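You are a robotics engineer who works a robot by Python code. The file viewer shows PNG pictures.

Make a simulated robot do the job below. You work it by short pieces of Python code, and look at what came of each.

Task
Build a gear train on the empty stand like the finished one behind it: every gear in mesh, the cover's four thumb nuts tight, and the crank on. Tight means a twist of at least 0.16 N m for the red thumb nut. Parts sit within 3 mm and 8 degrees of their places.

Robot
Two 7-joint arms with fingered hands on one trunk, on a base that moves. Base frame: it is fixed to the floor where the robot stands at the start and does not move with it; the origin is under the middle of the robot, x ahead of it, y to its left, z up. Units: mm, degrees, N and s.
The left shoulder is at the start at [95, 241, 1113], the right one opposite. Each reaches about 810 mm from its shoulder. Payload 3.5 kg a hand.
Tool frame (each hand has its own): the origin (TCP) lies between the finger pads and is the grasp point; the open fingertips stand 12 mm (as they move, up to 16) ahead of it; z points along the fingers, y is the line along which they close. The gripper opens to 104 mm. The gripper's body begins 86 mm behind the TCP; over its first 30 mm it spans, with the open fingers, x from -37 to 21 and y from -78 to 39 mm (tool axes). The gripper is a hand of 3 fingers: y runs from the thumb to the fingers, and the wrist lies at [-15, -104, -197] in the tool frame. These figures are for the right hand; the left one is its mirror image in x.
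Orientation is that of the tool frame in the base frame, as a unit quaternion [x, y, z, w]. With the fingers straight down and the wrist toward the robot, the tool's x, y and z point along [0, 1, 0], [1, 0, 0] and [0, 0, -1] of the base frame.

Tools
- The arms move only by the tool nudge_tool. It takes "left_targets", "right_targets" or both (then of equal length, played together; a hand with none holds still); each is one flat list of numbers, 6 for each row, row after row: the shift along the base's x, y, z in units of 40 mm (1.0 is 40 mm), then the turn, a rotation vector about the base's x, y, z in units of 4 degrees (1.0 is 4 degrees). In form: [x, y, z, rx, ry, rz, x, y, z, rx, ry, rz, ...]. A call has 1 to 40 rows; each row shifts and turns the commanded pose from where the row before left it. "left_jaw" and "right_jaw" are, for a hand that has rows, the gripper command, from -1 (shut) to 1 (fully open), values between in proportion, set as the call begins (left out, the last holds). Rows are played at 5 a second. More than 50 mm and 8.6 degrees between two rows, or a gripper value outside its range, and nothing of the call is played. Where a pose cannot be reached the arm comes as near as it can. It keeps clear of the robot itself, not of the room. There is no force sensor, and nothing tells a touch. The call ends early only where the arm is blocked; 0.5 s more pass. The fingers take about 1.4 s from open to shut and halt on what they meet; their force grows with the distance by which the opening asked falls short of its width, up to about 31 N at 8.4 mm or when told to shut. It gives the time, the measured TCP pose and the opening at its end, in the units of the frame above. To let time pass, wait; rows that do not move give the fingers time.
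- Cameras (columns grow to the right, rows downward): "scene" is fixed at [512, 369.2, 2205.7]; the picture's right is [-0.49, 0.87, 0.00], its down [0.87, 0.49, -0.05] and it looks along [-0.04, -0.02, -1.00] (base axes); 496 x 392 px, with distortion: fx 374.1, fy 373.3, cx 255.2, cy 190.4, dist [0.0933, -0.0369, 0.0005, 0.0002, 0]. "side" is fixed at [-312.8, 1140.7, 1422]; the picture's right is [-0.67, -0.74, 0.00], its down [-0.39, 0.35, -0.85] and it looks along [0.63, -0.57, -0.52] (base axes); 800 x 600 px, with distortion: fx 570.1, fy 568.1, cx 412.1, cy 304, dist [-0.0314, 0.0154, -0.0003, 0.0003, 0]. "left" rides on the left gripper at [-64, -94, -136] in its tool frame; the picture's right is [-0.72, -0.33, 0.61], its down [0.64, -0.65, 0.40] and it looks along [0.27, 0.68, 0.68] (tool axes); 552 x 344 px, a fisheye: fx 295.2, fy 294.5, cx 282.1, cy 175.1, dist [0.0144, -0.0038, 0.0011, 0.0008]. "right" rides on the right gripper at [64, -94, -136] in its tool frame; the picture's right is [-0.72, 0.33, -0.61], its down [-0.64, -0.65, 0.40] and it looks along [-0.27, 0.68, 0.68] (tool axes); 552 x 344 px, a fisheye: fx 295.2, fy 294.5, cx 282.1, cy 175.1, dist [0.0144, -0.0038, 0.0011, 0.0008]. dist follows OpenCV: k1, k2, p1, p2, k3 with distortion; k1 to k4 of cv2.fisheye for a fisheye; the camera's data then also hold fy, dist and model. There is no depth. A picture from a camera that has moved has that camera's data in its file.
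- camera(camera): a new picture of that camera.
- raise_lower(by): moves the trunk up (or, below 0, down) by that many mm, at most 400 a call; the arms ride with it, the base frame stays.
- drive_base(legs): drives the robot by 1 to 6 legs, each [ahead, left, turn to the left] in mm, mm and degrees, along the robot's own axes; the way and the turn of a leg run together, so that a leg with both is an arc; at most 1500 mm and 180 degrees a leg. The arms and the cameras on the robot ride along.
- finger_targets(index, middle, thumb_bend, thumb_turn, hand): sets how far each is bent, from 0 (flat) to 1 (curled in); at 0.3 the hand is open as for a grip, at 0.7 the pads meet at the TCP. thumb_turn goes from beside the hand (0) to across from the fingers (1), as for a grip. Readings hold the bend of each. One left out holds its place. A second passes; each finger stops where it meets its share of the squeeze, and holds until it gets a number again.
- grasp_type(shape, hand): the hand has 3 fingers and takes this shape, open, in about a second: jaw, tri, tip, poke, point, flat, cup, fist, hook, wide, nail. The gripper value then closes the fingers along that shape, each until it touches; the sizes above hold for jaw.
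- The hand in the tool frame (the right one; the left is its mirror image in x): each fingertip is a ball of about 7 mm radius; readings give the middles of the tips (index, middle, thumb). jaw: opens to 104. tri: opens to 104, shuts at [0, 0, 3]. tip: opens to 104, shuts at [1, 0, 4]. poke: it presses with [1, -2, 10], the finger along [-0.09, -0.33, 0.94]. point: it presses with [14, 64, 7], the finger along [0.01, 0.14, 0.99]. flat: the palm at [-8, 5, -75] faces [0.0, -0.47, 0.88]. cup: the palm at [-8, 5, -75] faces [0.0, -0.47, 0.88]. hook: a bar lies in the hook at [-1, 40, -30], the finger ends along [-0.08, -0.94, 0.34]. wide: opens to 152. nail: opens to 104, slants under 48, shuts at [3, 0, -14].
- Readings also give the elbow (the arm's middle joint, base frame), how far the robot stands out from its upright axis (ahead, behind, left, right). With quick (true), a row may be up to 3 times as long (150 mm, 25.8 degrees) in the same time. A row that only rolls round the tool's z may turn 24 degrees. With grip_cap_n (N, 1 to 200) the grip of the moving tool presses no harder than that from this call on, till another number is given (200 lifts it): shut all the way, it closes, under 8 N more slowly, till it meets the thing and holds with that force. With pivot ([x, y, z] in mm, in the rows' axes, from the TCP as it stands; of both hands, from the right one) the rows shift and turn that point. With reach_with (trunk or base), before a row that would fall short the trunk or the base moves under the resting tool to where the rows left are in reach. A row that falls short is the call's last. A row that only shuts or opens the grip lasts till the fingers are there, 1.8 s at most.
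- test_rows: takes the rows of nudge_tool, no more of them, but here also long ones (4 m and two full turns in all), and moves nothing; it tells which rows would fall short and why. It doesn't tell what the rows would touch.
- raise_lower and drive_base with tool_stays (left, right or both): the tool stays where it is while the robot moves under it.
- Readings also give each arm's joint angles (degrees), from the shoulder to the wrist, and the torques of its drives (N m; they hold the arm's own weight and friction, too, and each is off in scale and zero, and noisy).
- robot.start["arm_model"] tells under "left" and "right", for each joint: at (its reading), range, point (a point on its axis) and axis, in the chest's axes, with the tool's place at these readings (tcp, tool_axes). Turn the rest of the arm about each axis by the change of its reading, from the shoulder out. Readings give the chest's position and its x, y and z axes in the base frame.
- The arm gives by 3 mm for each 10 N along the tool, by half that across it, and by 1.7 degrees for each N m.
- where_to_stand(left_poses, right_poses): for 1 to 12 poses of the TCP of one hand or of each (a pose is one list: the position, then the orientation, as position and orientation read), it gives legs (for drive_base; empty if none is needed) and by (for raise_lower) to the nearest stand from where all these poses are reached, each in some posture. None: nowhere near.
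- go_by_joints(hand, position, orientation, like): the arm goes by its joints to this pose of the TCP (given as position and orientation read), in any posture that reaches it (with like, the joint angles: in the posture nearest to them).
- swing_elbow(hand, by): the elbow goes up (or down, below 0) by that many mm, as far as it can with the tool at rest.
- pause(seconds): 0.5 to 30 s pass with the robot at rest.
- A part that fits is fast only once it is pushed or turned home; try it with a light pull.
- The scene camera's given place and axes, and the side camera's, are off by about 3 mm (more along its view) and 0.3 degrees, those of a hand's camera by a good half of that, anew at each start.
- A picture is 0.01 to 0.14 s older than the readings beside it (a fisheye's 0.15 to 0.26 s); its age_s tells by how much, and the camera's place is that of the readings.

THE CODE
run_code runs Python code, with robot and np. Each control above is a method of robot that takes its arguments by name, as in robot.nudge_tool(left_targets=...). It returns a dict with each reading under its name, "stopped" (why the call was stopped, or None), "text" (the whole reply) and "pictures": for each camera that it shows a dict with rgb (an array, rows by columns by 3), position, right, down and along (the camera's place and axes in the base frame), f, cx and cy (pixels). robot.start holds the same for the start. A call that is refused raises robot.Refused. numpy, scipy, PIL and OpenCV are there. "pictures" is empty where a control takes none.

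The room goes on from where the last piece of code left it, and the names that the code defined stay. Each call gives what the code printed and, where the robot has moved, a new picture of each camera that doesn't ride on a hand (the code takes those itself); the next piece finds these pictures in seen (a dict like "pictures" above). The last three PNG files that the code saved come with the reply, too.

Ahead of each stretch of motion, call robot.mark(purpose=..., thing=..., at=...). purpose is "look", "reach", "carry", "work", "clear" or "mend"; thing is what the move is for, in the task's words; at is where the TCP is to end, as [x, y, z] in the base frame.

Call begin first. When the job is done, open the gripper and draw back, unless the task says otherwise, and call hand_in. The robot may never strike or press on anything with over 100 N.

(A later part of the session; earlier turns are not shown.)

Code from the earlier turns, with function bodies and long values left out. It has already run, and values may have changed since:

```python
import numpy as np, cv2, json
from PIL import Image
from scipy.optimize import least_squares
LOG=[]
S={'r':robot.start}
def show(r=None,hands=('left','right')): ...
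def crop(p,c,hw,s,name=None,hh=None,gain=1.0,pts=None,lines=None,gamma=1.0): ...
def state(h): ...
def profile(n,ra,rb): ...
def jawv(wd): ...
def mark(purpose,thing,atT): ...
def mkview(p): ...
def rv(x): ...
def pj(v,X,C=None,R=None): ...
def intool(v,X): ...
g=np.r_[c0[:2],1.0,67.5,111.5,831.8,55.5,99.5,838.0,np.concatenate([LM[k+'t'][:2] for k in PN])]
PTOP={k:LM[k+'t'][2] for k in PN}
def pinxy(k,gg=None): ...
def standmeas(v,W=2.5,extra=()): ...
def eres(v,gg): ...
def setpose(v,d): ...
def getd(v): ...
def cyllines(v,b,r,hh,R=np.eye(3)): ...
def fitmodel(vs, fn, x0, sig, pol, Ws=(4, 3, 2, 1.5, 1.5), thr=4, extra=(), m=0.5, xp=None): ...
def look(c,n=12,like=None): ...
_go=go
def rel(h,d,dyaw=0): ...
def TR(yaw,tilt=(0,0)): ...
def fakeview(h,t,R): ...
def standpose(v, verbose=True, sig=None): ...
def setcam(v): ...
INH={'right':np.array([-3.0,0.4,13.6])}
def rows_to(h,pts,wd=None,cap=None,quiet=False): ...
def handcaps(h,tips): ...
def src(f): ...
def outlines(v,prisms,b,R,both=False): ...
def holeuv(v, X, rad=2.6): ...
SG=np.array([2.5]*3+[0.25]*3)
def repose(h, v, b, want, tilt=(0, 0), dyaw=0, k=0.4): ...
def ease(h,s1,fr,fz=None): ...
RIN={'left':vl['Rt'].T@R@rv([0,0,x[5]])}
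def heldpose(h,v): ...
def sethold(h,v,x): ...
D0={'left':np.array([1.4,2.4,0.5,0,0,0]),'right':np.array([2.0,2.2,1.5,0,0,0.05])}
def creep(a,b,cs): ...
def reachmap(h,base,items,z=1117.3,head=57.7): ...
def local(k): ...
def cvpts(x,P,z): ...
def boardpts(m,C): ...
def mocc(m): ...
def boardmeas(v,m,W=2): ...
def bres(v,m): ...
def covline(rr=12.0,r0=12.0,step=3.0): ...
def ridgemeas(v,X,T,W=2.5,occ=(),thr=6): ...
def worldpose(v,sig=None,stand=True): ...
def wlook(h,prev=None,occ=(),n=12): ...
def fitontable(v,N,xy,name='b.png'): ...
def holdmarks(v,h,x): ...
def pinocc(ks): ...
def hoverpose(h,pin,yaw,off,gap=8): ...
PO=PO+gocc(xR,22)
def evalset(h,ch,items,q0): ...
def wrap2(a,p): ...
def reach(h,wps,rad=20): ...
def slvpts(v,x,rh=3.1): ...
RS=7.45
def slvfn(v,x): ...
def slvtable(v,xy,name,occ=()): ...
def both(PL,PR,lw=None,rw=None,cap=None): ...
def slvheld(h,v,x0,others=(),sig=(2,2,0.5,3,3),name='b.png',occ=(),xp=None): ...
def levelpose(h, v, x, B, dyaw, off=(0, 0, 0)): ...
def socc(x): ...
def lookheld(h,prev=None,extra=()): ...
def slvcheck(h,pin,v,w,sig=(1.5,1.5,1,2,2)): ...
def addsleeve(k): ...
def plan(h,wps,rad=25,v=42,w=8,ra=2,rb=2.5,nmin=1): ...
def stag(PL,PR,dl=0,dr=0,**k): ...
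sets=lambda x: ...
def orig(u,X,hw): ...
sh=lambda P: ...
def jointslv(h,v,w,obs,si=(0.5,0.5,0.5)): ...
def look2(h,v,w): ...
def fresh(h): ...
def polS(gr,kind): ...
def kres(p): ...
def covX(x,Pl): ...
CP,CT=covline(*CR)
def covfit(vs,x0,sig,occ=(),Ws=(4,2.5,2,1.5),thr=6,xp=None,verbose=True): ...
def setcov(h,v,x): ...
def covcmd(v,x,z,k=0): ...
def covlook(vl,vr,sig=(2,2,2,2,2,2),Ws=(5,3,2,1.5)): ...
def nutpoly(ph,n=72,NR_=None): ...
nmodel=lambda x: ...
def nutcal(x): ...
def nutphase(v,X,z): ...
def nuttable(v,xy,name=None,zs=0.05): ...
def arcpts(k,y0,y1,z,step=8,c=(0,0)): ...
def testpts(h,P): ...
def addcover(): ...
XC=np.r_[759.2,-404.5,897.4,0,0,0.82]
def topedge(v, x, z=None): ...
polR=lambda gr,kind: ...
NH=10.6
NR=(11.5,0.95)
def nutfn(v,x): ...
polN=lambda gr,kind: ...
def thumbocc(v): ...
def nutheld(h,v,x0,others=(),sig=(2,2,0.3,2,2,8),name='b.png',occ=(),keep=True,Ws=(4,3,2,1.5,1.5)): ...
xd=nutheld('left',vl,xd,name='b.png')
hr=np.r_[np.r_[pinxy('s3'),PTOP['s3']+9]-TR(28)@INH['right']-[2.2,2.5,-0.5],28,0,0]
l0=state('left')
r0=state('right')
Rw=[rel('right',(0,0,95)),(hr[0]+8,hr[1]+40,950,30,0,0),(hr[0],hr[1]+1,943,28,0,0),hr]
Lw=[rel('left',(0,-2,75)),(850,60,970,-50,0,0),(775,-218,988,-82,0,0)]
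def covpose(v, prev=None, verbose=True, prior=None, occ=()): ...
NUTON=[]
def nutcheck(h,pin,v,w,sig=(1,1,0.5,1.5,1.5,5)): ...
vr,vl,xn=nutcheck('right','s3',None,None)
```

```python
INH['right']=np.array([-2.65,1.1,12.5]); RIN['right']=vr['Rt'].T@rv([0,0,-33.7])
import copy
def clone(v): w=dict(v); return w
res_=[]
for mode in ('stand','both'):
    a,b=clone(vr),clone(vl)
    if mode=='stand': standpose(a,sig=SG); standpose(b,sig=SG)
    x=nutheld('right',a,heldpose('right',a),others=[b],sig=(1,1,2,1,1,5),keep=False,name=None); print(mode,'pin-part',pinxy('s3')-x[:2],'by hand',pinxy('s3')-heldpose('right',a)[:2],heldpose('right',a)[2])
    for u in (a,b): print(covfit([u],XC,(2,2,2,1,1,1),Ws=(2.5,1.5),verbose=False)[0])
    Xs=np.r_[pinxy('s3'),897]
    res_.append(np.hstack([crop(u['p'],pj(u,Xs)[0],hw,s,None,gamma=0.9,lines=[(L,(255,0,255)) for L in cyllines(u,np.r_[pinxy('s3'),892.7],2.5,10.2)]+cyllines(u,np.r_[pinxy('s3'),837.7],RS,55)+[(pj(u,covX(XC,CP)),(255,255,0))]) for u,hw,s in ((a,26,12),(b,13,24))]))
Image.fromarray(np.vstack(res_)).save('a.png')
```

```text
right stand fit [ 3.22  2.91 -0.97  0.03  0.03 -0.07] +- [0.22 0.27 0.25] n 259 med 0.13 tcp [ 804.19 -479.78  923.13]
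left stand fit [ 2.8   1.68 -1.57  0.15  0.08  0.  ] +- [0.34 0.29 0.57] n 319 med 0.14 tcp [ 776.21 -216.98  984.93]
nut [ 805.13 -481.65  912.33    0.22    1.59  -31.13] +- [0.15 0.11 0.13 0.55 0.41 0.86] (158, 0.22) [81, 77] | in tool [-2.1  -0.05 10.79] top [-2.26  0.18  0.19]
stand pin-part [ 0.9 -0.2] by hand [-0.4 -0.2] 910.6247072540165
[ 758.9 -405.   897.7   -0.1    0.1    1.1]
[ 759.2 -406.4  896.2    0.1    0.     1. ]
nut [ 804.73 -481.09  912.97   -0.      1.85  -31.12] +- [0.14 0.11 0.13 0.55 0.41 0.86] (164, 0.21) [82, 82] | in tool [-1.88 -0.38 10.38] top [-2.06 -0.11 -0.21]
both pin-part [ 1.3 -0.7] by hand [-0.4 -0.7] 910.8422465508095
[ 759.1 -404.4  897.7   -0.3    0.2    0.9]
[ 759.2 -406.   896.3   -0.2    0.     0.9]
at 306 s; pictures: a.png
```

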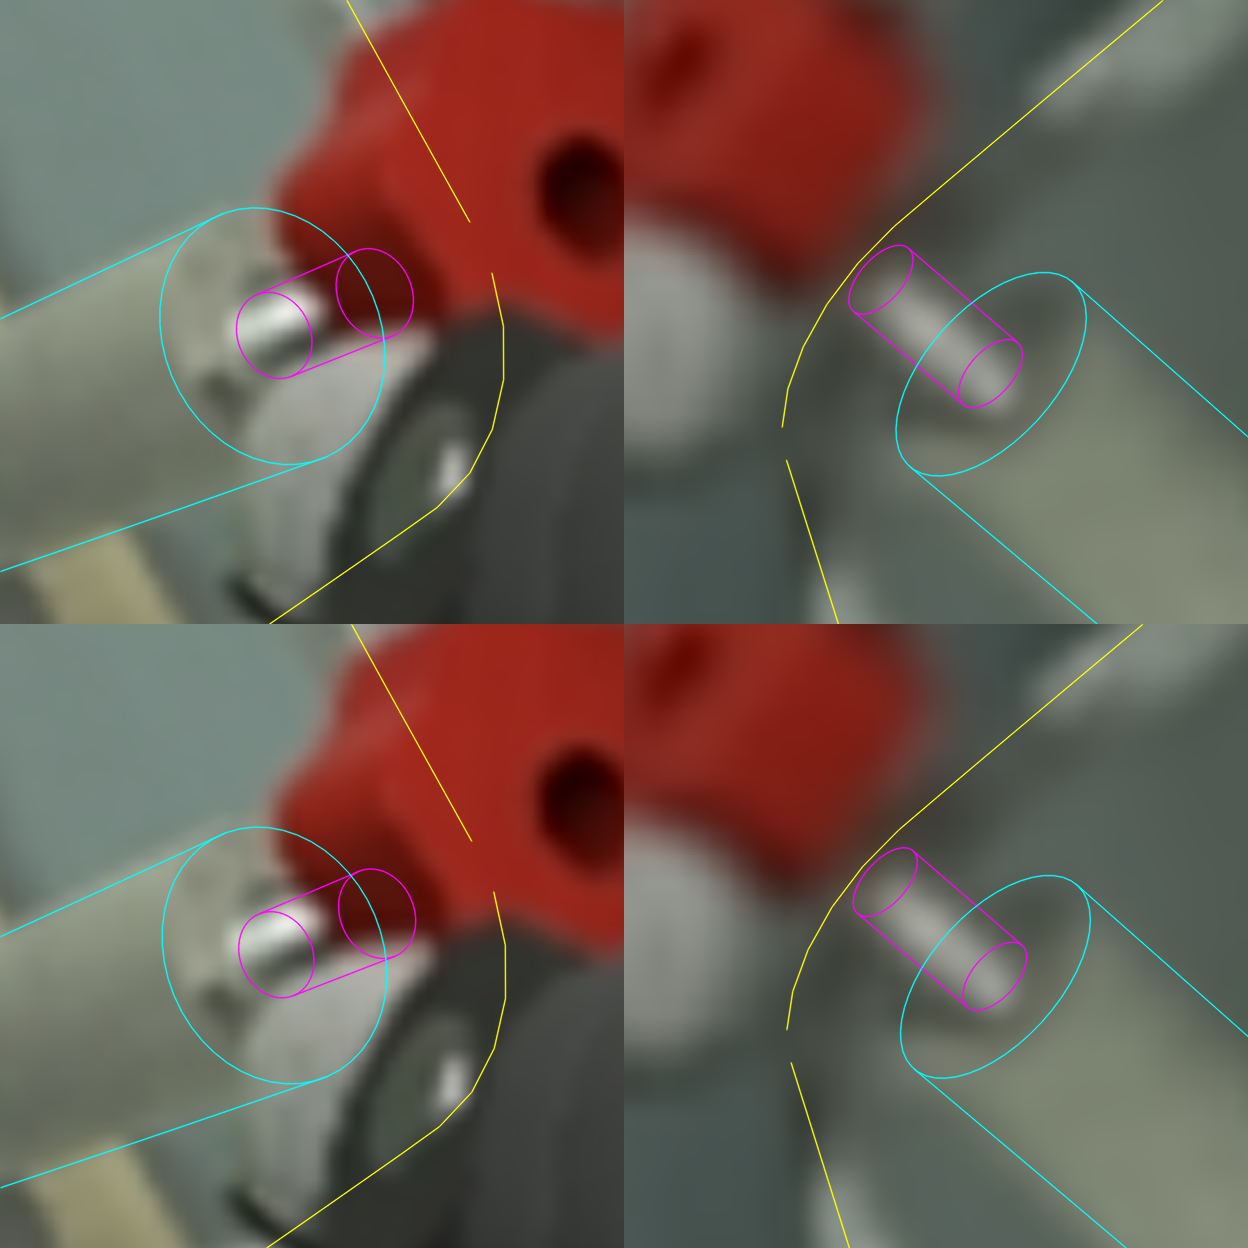

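```python
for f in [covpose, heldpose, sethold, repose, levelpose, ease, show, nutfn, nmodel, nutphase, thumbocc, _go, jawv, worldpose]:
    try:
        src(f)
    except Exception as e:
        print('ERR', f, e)
print(S['r'].keys())
print(S['r']['text'])
Image.fromarray(np.hstack([vr['p']['rgb'],vl['p']['rgb']])).save('a.png')
```

```text
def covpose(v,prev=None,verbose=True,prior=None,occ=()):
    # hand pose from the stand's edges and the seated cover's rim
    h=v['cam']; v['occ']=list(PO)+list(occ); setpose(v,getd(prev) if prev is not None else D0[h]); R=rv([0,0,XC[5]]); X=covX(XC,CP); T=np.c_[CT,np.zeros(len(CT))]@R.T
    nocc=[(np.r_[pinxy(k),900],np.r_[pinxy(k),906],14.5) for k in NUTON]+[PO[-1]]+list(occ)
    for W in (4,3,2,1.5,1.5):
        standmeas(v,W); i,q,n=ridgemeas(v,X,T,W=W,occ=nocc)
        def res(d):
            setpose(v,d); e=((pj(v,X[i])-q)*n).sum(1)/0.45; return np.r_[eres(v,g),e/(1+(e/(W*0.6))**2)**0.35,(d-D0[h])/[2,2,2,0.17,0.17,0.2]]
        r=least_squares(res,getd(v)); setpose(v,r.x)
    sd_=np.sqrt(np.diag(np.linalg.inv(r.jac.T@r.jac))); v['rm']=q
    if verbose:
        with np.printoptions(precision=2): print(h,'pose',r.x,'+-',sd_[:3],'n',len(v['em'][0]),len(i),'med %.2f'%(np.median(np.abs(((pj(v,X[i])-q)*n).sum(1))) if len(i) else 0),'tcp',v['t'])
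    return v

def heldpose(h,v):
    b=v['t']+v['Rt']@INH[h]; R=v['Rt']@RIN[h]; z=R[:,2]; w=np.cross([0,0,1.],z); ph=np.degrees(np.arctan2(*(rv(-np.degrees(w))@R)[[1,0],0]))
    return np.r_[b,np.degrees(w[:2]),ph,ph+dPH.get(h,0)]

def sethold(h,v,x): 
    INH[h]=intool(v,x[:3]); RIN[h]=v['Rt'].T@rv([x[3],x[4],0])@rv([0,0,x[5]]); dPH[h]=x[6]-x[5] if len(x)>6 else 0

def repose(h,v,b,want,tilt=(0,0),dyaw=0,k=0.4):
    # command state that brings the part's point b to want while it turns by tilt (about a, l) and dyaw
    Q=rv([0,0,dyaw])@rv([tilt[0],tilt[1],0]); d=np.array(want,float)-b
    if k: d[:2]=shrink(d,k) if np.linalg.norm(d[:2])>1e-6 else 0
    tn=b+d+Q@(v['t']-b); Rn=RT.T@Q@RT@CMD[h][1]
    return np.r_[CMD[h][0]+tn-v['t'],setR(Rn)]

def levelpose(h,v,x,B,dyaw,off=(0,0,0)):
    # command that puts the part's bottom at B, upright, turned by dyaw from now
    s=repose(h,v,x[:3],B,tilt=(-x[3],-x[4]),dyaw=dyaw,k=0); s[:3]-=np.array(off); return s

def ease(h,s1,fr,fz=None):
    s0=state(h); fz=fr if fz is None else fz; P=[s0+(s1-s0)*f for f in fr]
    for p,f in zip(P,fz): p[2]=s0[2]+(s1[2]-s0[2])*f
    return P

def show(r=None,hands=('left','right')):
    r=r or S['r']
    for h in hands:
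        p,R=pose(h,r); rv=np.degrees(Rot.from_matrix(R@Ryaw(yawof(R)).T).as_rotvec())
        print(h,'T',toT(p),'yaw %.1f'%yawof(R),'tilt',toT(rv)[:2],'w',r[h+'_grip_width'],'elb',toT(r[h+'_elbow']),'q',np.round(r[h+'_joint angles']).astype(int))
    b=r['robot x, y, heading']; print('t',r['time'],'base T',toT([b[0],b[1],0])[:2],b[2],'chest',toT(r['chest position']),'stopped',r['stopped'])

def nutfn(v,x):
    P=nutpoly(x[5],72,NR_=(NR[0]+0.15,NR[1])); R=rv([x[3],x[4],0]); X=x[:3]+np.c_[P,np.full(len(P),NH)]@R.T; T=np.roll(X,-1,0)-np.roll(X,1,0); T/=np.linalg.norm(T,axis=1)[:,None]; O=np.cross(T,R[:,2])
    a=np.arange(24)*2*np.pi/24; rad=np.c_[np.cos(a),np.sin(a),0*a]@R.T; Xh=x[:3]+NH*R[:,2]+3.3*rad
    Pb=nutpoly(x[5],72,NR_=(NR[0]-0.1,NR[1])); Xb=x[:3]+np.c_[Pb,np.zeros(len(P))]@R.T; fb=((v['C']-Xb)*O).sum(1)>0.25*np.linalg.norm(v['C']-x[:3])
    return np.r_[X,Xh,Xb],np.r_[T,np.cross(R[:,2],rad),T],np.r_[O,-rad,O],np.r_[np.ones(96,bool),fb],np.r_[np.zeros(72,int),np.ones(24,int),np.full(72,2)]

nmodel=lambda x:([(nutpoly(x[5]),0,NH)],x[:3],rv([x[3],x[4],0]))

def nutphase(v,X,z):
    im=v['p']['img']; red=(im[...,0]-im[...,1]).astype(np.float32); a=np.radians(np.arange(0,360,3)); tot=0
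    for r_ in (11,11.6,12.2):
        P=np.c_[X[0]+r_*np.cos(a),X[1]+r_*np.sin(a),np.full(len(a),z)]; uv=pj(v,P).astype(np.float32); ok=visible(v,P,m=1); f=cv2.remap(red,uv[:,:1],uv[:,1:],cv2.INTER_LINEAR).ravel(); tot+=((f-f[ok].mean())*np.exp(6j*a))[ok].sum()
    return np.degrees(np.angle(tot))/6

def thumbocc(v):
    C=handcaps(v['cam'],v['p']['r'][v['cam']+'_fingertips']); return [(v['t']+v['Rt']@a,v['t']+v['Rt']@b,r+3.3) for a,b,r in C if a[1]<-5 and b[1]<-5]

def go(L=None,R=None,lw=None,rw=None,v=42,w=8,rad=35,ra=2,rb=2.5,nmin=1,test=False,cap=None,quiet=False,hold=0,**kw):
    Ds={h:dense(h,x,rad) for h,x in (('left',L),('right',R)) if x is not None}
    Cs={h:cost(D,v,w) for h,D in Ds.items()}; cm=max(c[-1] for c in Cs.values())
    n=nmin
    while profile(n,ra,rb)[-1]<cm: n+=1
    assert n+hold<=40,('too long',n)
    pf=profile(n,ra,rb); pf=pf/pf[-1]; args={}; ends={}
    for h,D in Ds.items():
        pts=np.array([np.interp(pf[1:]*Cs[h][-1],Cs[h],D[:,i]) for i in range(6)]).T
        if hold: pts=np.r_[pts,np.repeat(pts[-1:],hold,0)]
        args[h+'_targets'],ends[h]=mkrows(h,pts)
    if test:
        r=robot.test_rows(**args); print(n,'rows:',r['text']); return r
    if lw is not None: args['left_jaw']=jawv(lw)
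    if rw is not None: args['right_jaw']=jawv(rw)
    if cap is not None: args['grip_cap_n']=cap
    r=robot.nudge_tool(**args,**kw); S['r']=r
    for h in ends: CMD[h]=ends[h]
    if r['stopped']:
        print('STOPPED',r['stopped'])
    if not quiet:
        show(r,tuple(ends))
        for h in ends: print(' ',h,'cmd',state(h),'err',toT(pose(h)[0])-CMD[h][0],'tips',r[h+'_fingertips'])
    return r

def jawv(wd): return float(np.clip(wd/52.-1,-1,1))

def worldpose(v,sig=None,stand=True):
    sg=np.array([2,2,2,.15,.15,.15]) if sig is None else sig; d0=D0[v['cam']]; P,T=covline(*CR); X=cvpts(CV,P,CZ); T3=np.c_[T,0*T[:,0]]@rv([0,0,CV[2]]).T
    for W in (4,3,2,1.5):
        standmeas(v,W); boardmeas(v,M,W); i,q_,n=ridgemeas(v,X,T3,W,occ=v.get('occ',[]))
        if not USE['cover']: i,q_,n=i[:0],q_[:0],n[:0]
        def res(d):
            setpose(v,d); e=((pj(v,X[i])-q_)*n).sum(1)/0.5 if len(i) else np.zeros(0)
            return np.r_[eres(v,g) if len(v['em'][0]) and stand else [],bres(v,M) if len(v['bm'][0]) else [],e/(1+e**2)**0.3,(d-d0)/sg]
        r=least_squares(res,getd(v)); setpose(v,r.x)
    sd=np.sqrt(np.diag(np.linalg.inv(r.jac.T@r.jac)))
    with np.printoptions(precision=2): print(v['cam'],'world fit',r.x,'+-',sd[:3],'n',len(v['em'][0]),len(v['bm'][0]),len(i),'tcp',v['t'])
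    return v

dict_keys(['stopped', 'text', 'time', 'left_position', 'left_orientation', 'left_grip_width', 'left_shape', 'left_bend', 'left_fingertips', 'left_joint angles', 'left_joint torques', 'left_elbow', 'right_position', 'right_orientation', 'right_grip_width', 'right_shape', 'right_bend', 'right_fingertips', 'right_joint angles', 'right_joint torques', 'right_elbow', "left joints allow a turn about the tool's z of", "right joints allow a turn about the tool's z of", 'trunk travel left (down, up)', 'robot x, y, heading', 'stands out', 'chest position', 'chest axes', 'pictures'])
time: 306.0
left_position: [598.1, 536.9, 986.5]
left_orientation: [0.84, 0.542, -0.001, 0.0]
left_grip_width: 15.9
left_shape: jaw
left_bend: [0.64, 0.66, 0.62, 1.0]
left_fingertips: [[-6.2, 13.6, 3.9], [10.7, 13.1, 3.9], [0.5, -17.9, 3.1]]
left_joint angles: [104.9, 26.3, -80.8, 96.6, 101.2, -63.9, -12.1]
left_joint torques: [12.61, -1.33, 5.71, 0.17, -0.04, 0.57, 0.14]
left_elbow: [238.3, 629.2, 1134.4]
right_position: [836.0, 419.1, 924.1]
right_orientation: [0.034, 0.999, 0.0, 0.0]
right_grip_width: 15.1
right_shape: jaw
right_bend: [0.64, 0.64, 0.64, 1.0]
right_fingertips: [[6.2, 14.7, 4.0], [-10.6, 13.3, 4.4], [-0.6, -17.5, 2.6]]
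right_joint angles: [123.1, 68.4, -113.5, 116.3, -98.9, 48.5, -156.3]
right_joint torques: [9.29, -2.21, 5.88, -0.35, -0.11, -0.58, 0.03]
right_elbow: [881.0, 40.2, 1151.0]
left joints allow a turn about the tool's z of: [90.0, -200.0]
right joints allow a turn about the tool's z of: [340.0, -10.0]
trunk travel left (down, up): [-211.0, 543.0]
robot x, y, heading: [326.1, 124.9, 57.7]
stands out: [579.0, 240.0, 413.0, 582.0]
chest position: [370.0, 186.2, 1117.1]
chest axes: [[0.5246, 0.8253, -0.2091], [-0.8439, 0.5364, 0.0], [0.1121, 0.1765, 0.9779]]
at 306 s; pictures: a.png
```

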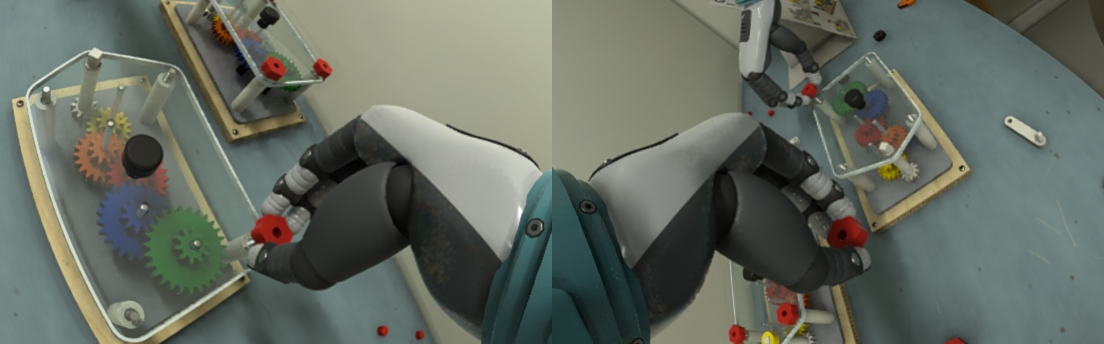

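```python
def nutchk(h,pin,v,w,sig=(1,1,0.7,1.5,1.5,5),keep=True):
    o='left' if h=='right' else 'right'; oc=[(np.r_[pinxy(pin),899],np.r_[pinxy(pin),915],15)]+[(np.r_[pinxy(k),900],np.r_[pinxy(k),906],14.5) for k in NUTON]
    def sp(hh,prev):
        u=look(hh); u['occ']=list(PO)+oc; setpose(u,getd(prev) if prev is not None else D0[hh]); return standpose(u,sig=SG)
    v=sp(h,v); x=heldpose(h,v); print('by hand',np.round(pinxy(pin)-x[:2],2),np.round(x[2:6],1)); ws=[]
    if w is not False: w=sp(o,w); ws=[w]
    x=nutheld(h,v,x,others=ws,sig=sig,keep=keep); print('pin-part',np.round(pinxy(pin)-x[:2],2),'gap %.1f'%(x[2]-PTOP[pin]),'above cover %.1f'%(x[2]-XC[2])); return v,w,x
print(SG, INH, getd(vr), getd(vl), D0, PTOP)
print(testpts('right',arcpts('s3',28,-300,912,c=(-2.65,1.1))))
```

```text
[2.5 2.5 2.5 0.2 0.2 0.2] {'right': array([-2.6,  1.1, 12.5]), 'left': array([ 1.8,  1.3, 13.4])} [ 3.2  3.5 -0.8 -0.2  0.1 -0.3] [ 2.9  2.5 -2.4 -0.1  0.1 -0. ] {'left': array([1.4, 2.4, 0.5, 0. , 0. , 0. ]), 'right': array([2. , 2.2, 1.5, 0. , 0. , 0.1])} {'p0': np.float64(876.793134929869), 'p1': np.float64(895.6589033062854), 'p2': np.float64(895.6589033062854), 'p3': np.float64(895.6589033062854), 'p4': np.float64(895.6589033062854), 'p5': np.float64(895.6589033062854), 's1': np.float64(902.9340525690315), 's2': np.float64(902.9340525690315), 's3': np.float64(902.9340525690315), 's4': np.float64(902.9340525690315)}
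Traceback (most recent call last):
  File "code249", line 9, in <module>
    print(testpts('right',arcpts('s3',28,-300,912,c=(-2.65,1.1))))
          ~~~~~~~^^^^^^^^^^^^^^^^^^^^^^^^^^^^^^^^^^^^^^^^^^^^^^^^
  File "code239", line 5, in testpts
    rows,_=mkrows(h,np.array(P,float)); t=robot.test_rows(**{h+'_targets':rows})['text']; return t.split('\n')[0][:230]
                                          ~~~~~~~~~~~~~~~^^^^^^^^^^^^^^^^^^^^^^^
Refused: targets must be a list of 6 to 240 entries
at 306 s; pictures: none, as the robot has not moved
```

```python
print(testpts('right',arcpts('s3',28,-290,912,c=(-2.65,1.1))))
s=state('right'); s1=s.copy(); s1[2]=919.3; s1[:2]+=[0.1,-0.1]
rows_to('right',ease('right',s1,[0.35,0.75,1.0]))
vr,vl,x=nutchk('right','s3',vr,vl,keep=False)
```

```text
every row is in reach
right T [ 801.  -482.1  917.1] yaw 28.4 tilt [0. 0.] w 15.1 elb [ 505.2 -725.3 1150.6] q [ 122   68 -114  116 -100   48 -156]
t 306.9 base T [ 279.8 -208.9] 57.7 chest [ 355.2 -213.3 1117.1] stopped None
  right cmd [ 801.7 -482.6  919.3   28.     0.     0. ] err [-0.7  0.5 -2.2] tips [[6.2, 14.7, 4.0], [-10.6, 13.3, 4.4], [-0.6, -17.5, 2.6]]
right stand fit [ 3.02  2.13  1.3   0.13 -0.   -0.08] +- [0.2  0.25 0.24] n 263 med 0.11 tcp [ 804.06 -479.92  918.4 ]
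by hand [-0.3 -0.1] [905.9   0.3  -0.1 -33.5]
left stand fit [ 2.23  1.99 -1.57  0.1   0.15 -0.04] +- [0.35 0.3  0.57] n 321 med 0.14 tcp [ 775.79 -216.34  984.63]
nut [ 804.98 -481.75  907.62    0.57    1.72  -30.59] +- [0.13 0.11 0.11 0.55 0.43 0.79] (176, 0.2) [82, 94] | in tool [-2.07 -0.07 10.78] top [-2.29  0.17  0.18]
pin-part [ 1.  -0.1] gap 4.7 above cover 10.2
at 307 s; pictures: scene, side, b.png
```

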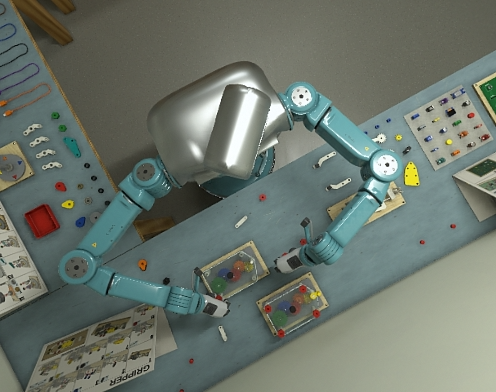

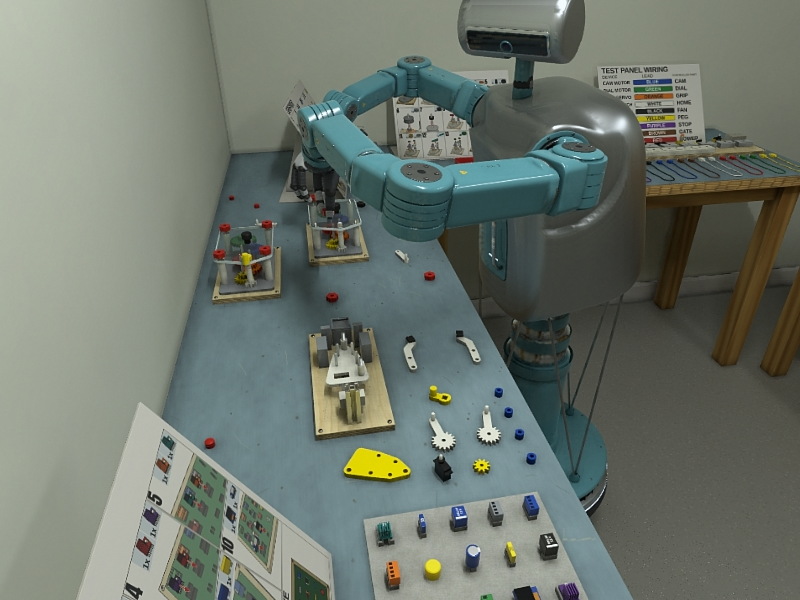

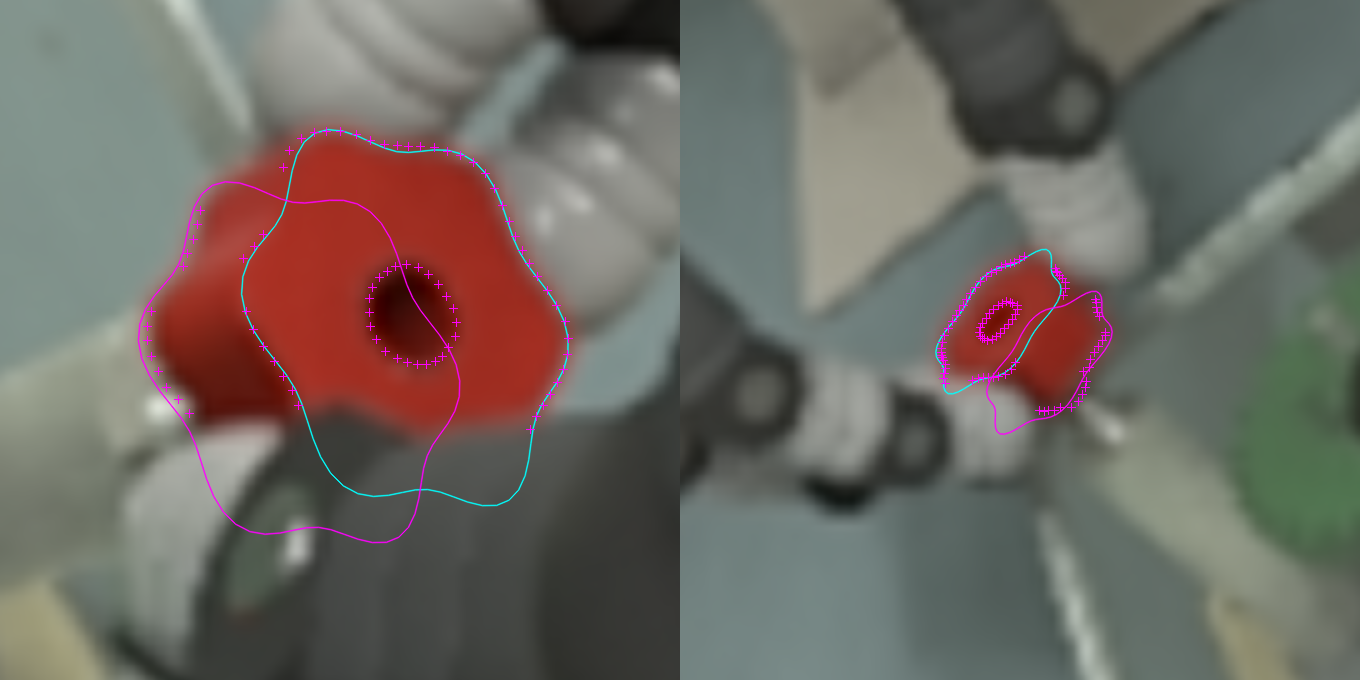

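```python
s=state('right'); s1=s.copy(); s1[2]-=6.5; s1[0]+=0.2
tq0=np.array(S['r']['right_joint torques'])
rows_to('right',ease('right',s1,[0.25,0.5,0.7,0.87,1.0]))
print(np.array(S['r']['right_joint torques'])-tq0)
vr,vl,x=nutchk('right','s3',vr,vl,keep=False)
```

```text
right T [ 803.  -482.4  912.9] yaw 28.3 tilt [ 0.1 -0.4] w 15.4 elb [ 506.1 -722.7 1148.3] q [ 122   68 -114  116 -101   47 -156]
t 308.3 base T [ 279.8 -208.9] 57.7 chest [ 355.3 -213.  1117.2] stopped None
  right cmd [ 801.9 -482.6  912.8   28.     0.     0. ] err [1.1 0.2 0.1] tips [[5.9, 13.5, 3.8], [-10.5, 14.6, 3.6], [-0.6, -16.8, 3.0]]
[-1.7  1.5 -1.8  0.7  0.4  0.9 -0.1]
right stand fit [ 1.9   3.24 -0.11  0.04  0.07  0.13] +- [0.19 0.25 0.25] n 255 med 0.14 tcp [ 804.9  -479.12  912.79]
by hand [-1.2 -0.9] [900.3   0.3  -0.4 -33.4]
left stand fit [ 1.97  2.04 -1.61  0.07  0.07 -0.04] +- [0.34 0.29 0.57] n 319 med 0.14 tcp [ 775.59 -216.01  984.49]
nut [ 806.98 -482.18  902.93   -0.4     1.08  -25.57] +- [0.14 0.11 0.12 0.56 0.42 0.73] (165, 0.17) [82, 83] | in tool [-3.67  0.31  9.86] top [-3.71  0.58 -0.73]
pin-part [-1.   0.4] gap 0.0 above cover 5.5
at 308 s; pictures: scene, side, b.png
```

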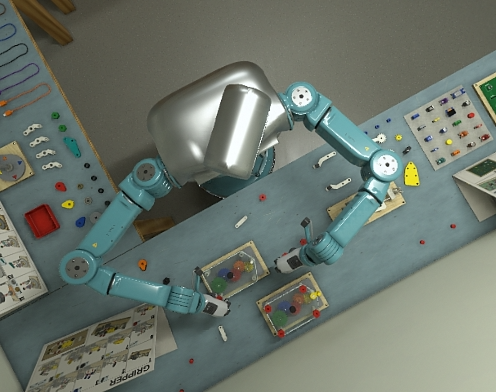

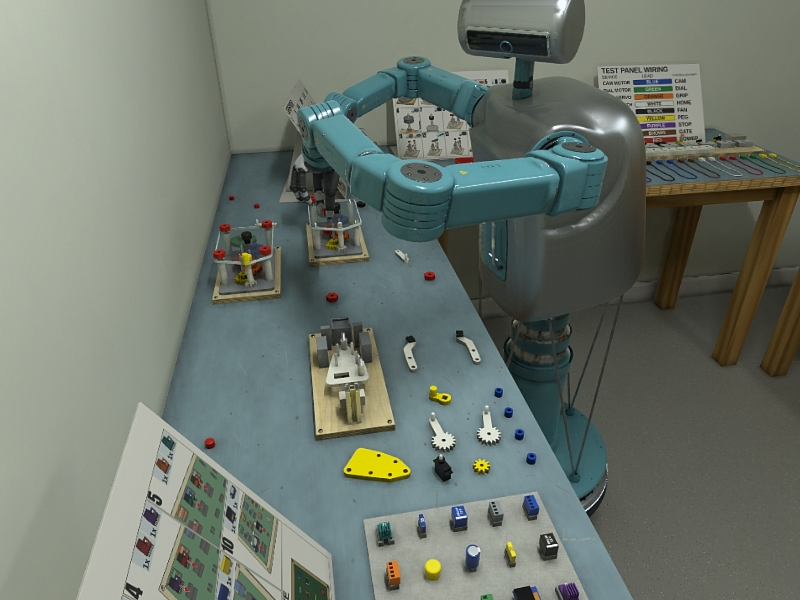

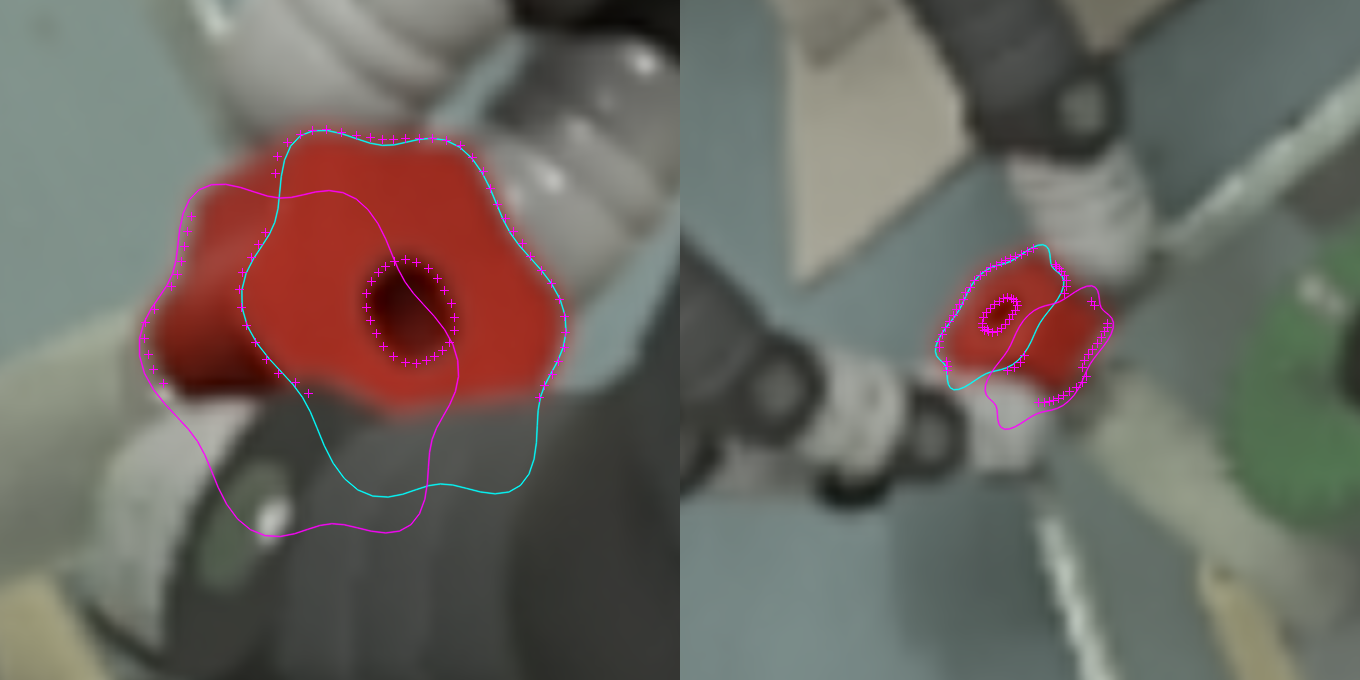

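```python
def vfrom(i,oc=()):
    u=mkview(LOG[i]); setcam(u); u['occ']=list(PO)+list(oc); setpose(u,D0[u['cam']]); return standpose(u,sig=SG)
oc=[(np.r_[pinxy('s3'),899],np.r_[pinxy('s3'),925],15)]
VV={i:vfrom(i,oc) for i in range(256,262)}
def studlines(v,k):
    b=np.r_[pinxy(k),897.4]
    return [(l,(0,255,0)) for l in cyllines(v,b,3,5.5)]+[(l,(255,255,0)) for l in cyllines(v,b-[0,0,4+30],7.4,30)[1:]]
rowsI=[]
for ids,hw,sc in (((256,258,260),34,7),((257,259,261),17,14)):
    rowsI.append(np.hstack([crop(VV[i]['p'],pj(VV[i],np.r_[pinxy('s3'),903])[0],hw,sc,None,lines=studlines(VV[i],'s3'),gamma=0.75) for i in ids]))
Image.fromarray(np.vstack(rowsI)).save('a.png')
```

```text
right stand fit [ 3.22  2.91 -0.97  0.03  0.03 -0.07] +- [0.22 0.27 0.25] n 259 med 0.13 tcp [ 804.19 -479.78  923.13]
left stand fit [ 2.8   1.68 -1.57  0.15  0.08  0.  ] +- [0.34 0.29 0.57] n 319 med 0.14 tcp [ 776.21 -216.98  984.93]
right stand fit [ 3.02  2.13  1.3   0.13 -0.   -0.08] +- [0.2  0.25 0.24] n 263 med 0.11 tcp [ 804.06 -479.92  918.4 ]
left stand fit [ 2.23  1.99 -1.58  0.1   0.14 -0.04] +- [0.35 0.3  0.57] n 321 med 0.14 tcp [ 775.79 -216.34  984.62]
right stand fit [ 1.9   3.24 -0.11  0.04  0.07  0.13] +- [0.19 0.25 0.25] n 255 med 0.14 tcp [ 804.9  -479.12  912.79]
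left stand fit [ 1.97  2.04 -1.61  0.07  0.07 -0.04] +- [0.34 0.29 0.57] n 319 med 0.14 tcp [ 775.59 -216.01  984.49]
at 308 s; pictures: a.png
```

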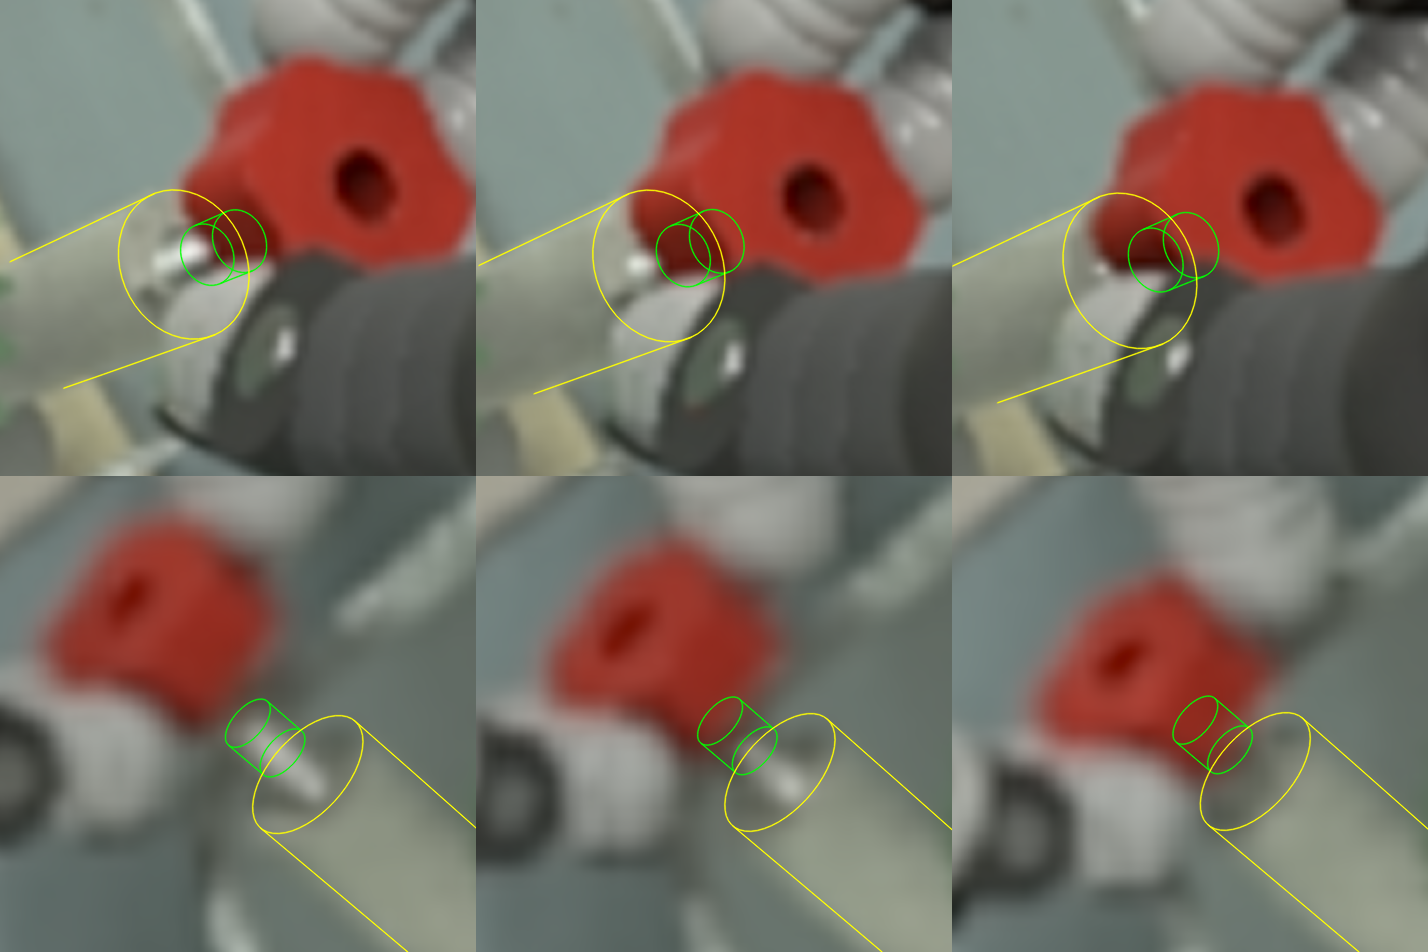

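```python
def turnpts(h,axis,c,y1,dz=0,step=8.2,blend=3,ra=2,rb=2):
    s0=state(h); y0=YAW[h]; n=1
    while profile(n,ra,rb)[-1]*step<abs(y1-y0): n+=1
    pf=profile(n,ra,rb); pf=(pf/pf[-1])[1:]
    e0=s0[:2]-(np.array(axis)-(TR(y0)@np.r_[c[0],c[1],0])[:2]); P=[]
    for i,f in enumerate(pf):
        y=y0+(y1-y0)*f; k=max(0,1-(i+1)/blend)
        P.append(np.r_[np.array(axis)-(TR(y)@np.r_[c[0],c[1],0])[:2]+k*e0,s0[2]+dz*f,y,s0[4]*k,s0[5]*k])
    return np.array(P)
YAW={'right':28.0,'left':-82.0}
AX={'s3':np.array([804.4,-484.5])}
P=turnpts('right',AX['s3'],(-2.4,0.7),-152,dz=-1.0); print(len(P)); print(P[[0,1,2,3,-2,-1]]); print(testpts('right',P))
mark('work','red thumb nut',P[-1])
rows_to('right',P); YAW['right']=-152.0
print(S['r']['right_joint torques'])
vr,vl,x=nutchk('right','s3',vr,vl,keep=False,sig=(1.5,1.5,1.5,1.5,1.5,8))
Image.fromarray(np.hstack([vr['p']['rgb'],vl['p']['rgb']])).save('a.png')
```

```text
24
[[ 802.3 -482.5  912.8   24.8    0.     0. ]
 [ 802.8 -482.4  912.7   17.6    0.     0. ]
 [ 803.3 -482.2  912.7    9.5    0.     0. ]
 [ 803.6 -482.1  912.7    1.5    0.     0. ]
 [ 806.2 -486.2  911.8 -149.6    0.     0. ]
 [ 806.1 -486.3  911.8 -152.     0.     0. ]]
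every row is in reach
right T [ 806.  -486.9  911.8] yaw -151.9 tilt [-0.2  0. ] w 15.6 elb [ 656.9 -555.  1168. ] q [ 116   25 -118   66  -65  113    8]
t 313.4 base T [ 279.8 -208.9] 57.7 chest [ 355.  -211.6 1118.5] stopped None
  right cmd [ 806.1 -486.3  911.8 -152.     0.     0. ] err [-0.2 -0.6  0. ] tips [[6.1, 12.9, 4.4], [-10.5, 14.6, 3.6], [-2.0, -17.0, 2.4]]
[13.67, -0.62, 4.88, -1.03, 0.43, 0.37, 0.0]
right stand fit [1.29 1.25 0.51 0.51 0.08 1.42] +- [0.34 0.34 0.87] n 106 med 0.30 tcp [ 807.26 -485.62  912.31]
by hand [1.1 2. ] [899.8   0.2   0.2 147.6]
left stand fit [ 2.27  2.04 -1.61  0.11  0.09 -0.04] +- [0.34 0.31 0.58] n 318 med 0.12 tcp [ 775.81 -216.42  984.69]
nut [ 805.45 -482.49  902.92    1.12    0.04  162.8 ] +- [0.12 0.11 0.1  0.59 0.46 0.74] (187, 0.3) [87, 100] | in tool [-3.55  0.05  9.41] top [-3.43  0.13 -1.19]
pin-part [0.6 0.7] gap -0.0 above cover 5.5
at 313 s; pictures: scene, side, b.png, a.png
```

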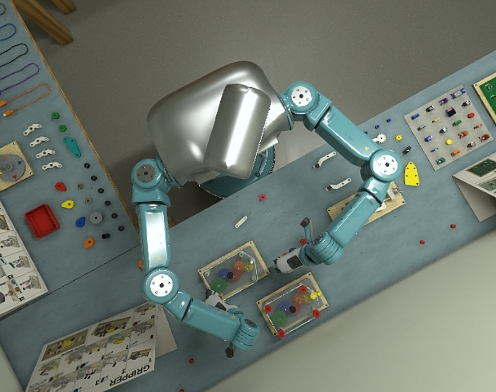

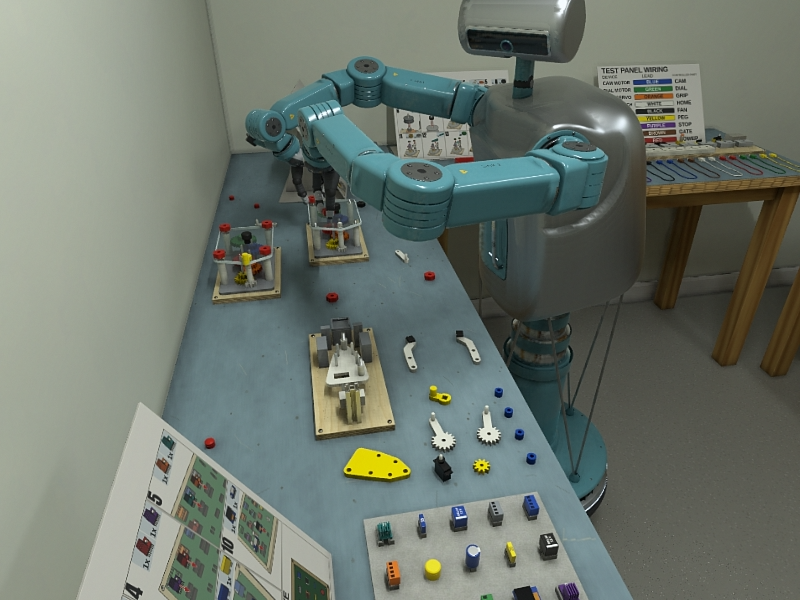

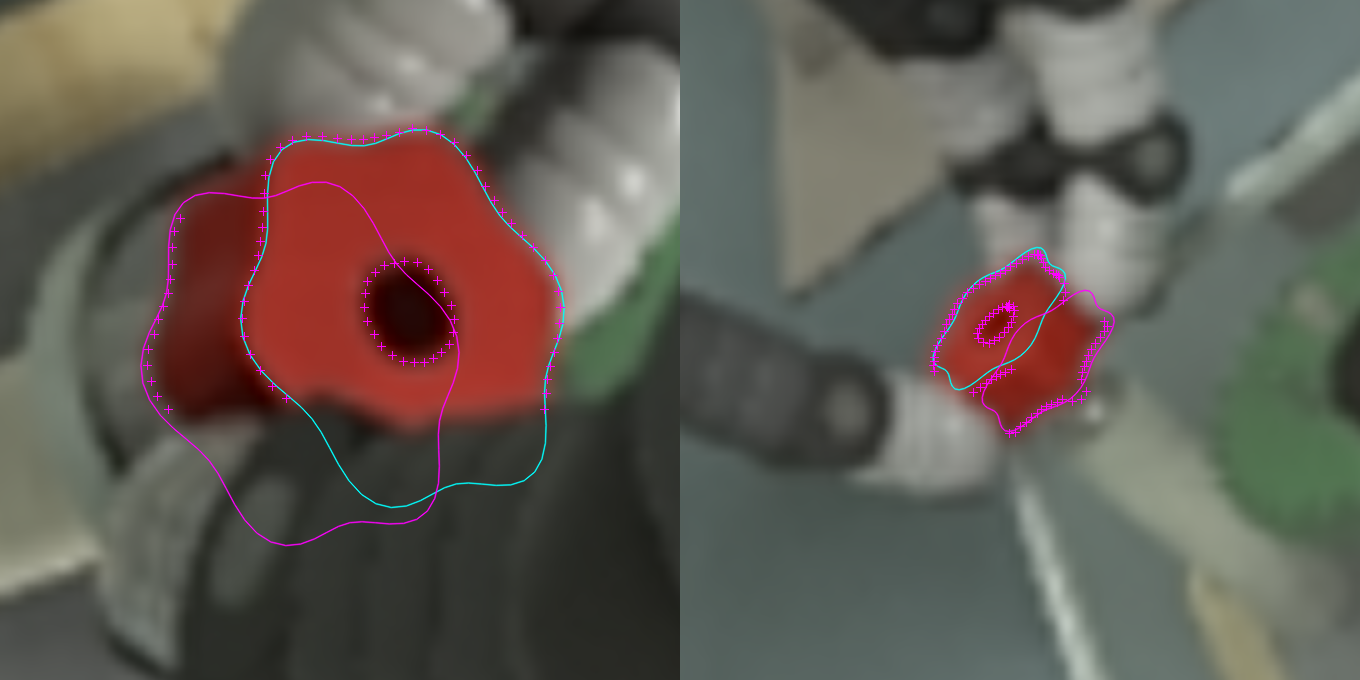

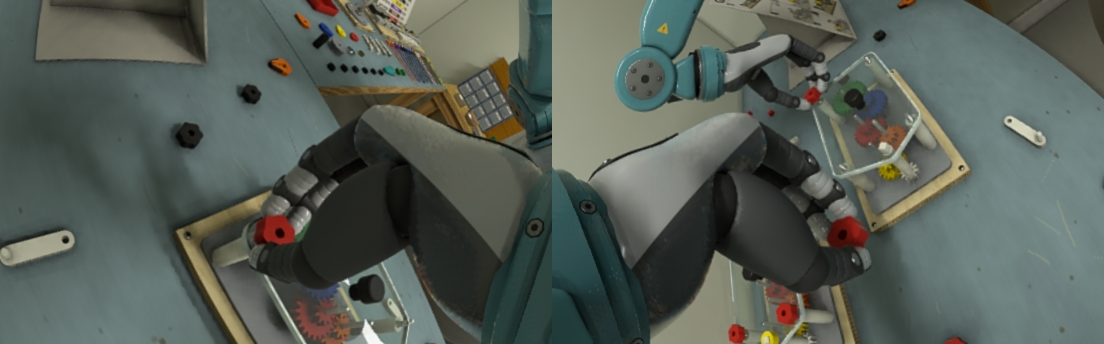

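```python
for i in (262,263): VV[i]=vfrom(i,oc)
ref=VV[261]
for i in (257,259,261,263):
    v=VV[i]; uv=holeuv(v,np.r_[pinxy('s3'),{257:923,259:918,261:913.5,263:913.5}[i]],rad=2.2); print(i,uv.round(2), 'stud top px',pj(v,np.r_[pinxy('s3'),902.9])[0].round(2))
print('px per mm: a',pj(ref,np.r_[pinxy('s3')+[1,0],913])[0]-pj(ref,np.r_[pinxy('s3'),913])[0],'l',pj(ref,np.r_[pinxy('s3')+[0,1],913])[0]-pj(ref,np.r_[pinxy('s3'),913])[0],'z',pj(ref,np.r_[pinxy('s3'),914])[0]-pj(ref,np.r_[pinxy('s3'),913])[0])
with np.printoptions(precision=3):
    print([pj(ref,np.r_[pinxy('s3'),913]+d)[0]-pj(ref,np.r_[pinxy('s3'),913])[0] for d in np.eye(3)])
    for i in (257,259,261,263): print(holeuv(VV[i],np.r_[pinxy('s3'),{257:923,259:918,261:913.5,263:913.5}[i]],rad=2.2))
c=pj(ref,np.r_[pinxy('s3'),905])[0]
Image.fromarray(np.hstack([crop(VV[i]['p'],c,17,20,None,lines=studlines(ref,'s3'),gamma=0.75) for i in (261,263)])).save('a.png')
```

```text
right stand fit [1.29 1.25 0.5  0.51 0.08 1.42] +- [0.34 0.34 0.88] n 106 med 0.29 tcp [ 807.26 -485.61  912.3 ]
left stand fit [ 2.28  2.05 -1.61  0.11  0.09 -0.04] +- [0.34 0.31 0.58] n 318 med 0.12 tcp [ 775.81 -216.42  984.69]
257 [254.6  88.5] stud top px [263.2  97.2]
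259 [256.3  90.5] stud top px [262.9  97. ]
261 [257.7  92.7] stud top px [262.9  96.9]
263 [258.1  92.9] stud top px [263.  97.]
px per mm: a [-0.5  0.4] l [0.1 0.4] z [-0.5 -0.4]
[array([-0.522,  0.44 ]), array([0.114, 0.374]), array([-0.466, -0.397])]
[254.633  88.542]
[256.27   90.471]
[257.677  92.668]
[258.106  92.879]
at 313 s; pictures: a.png
```

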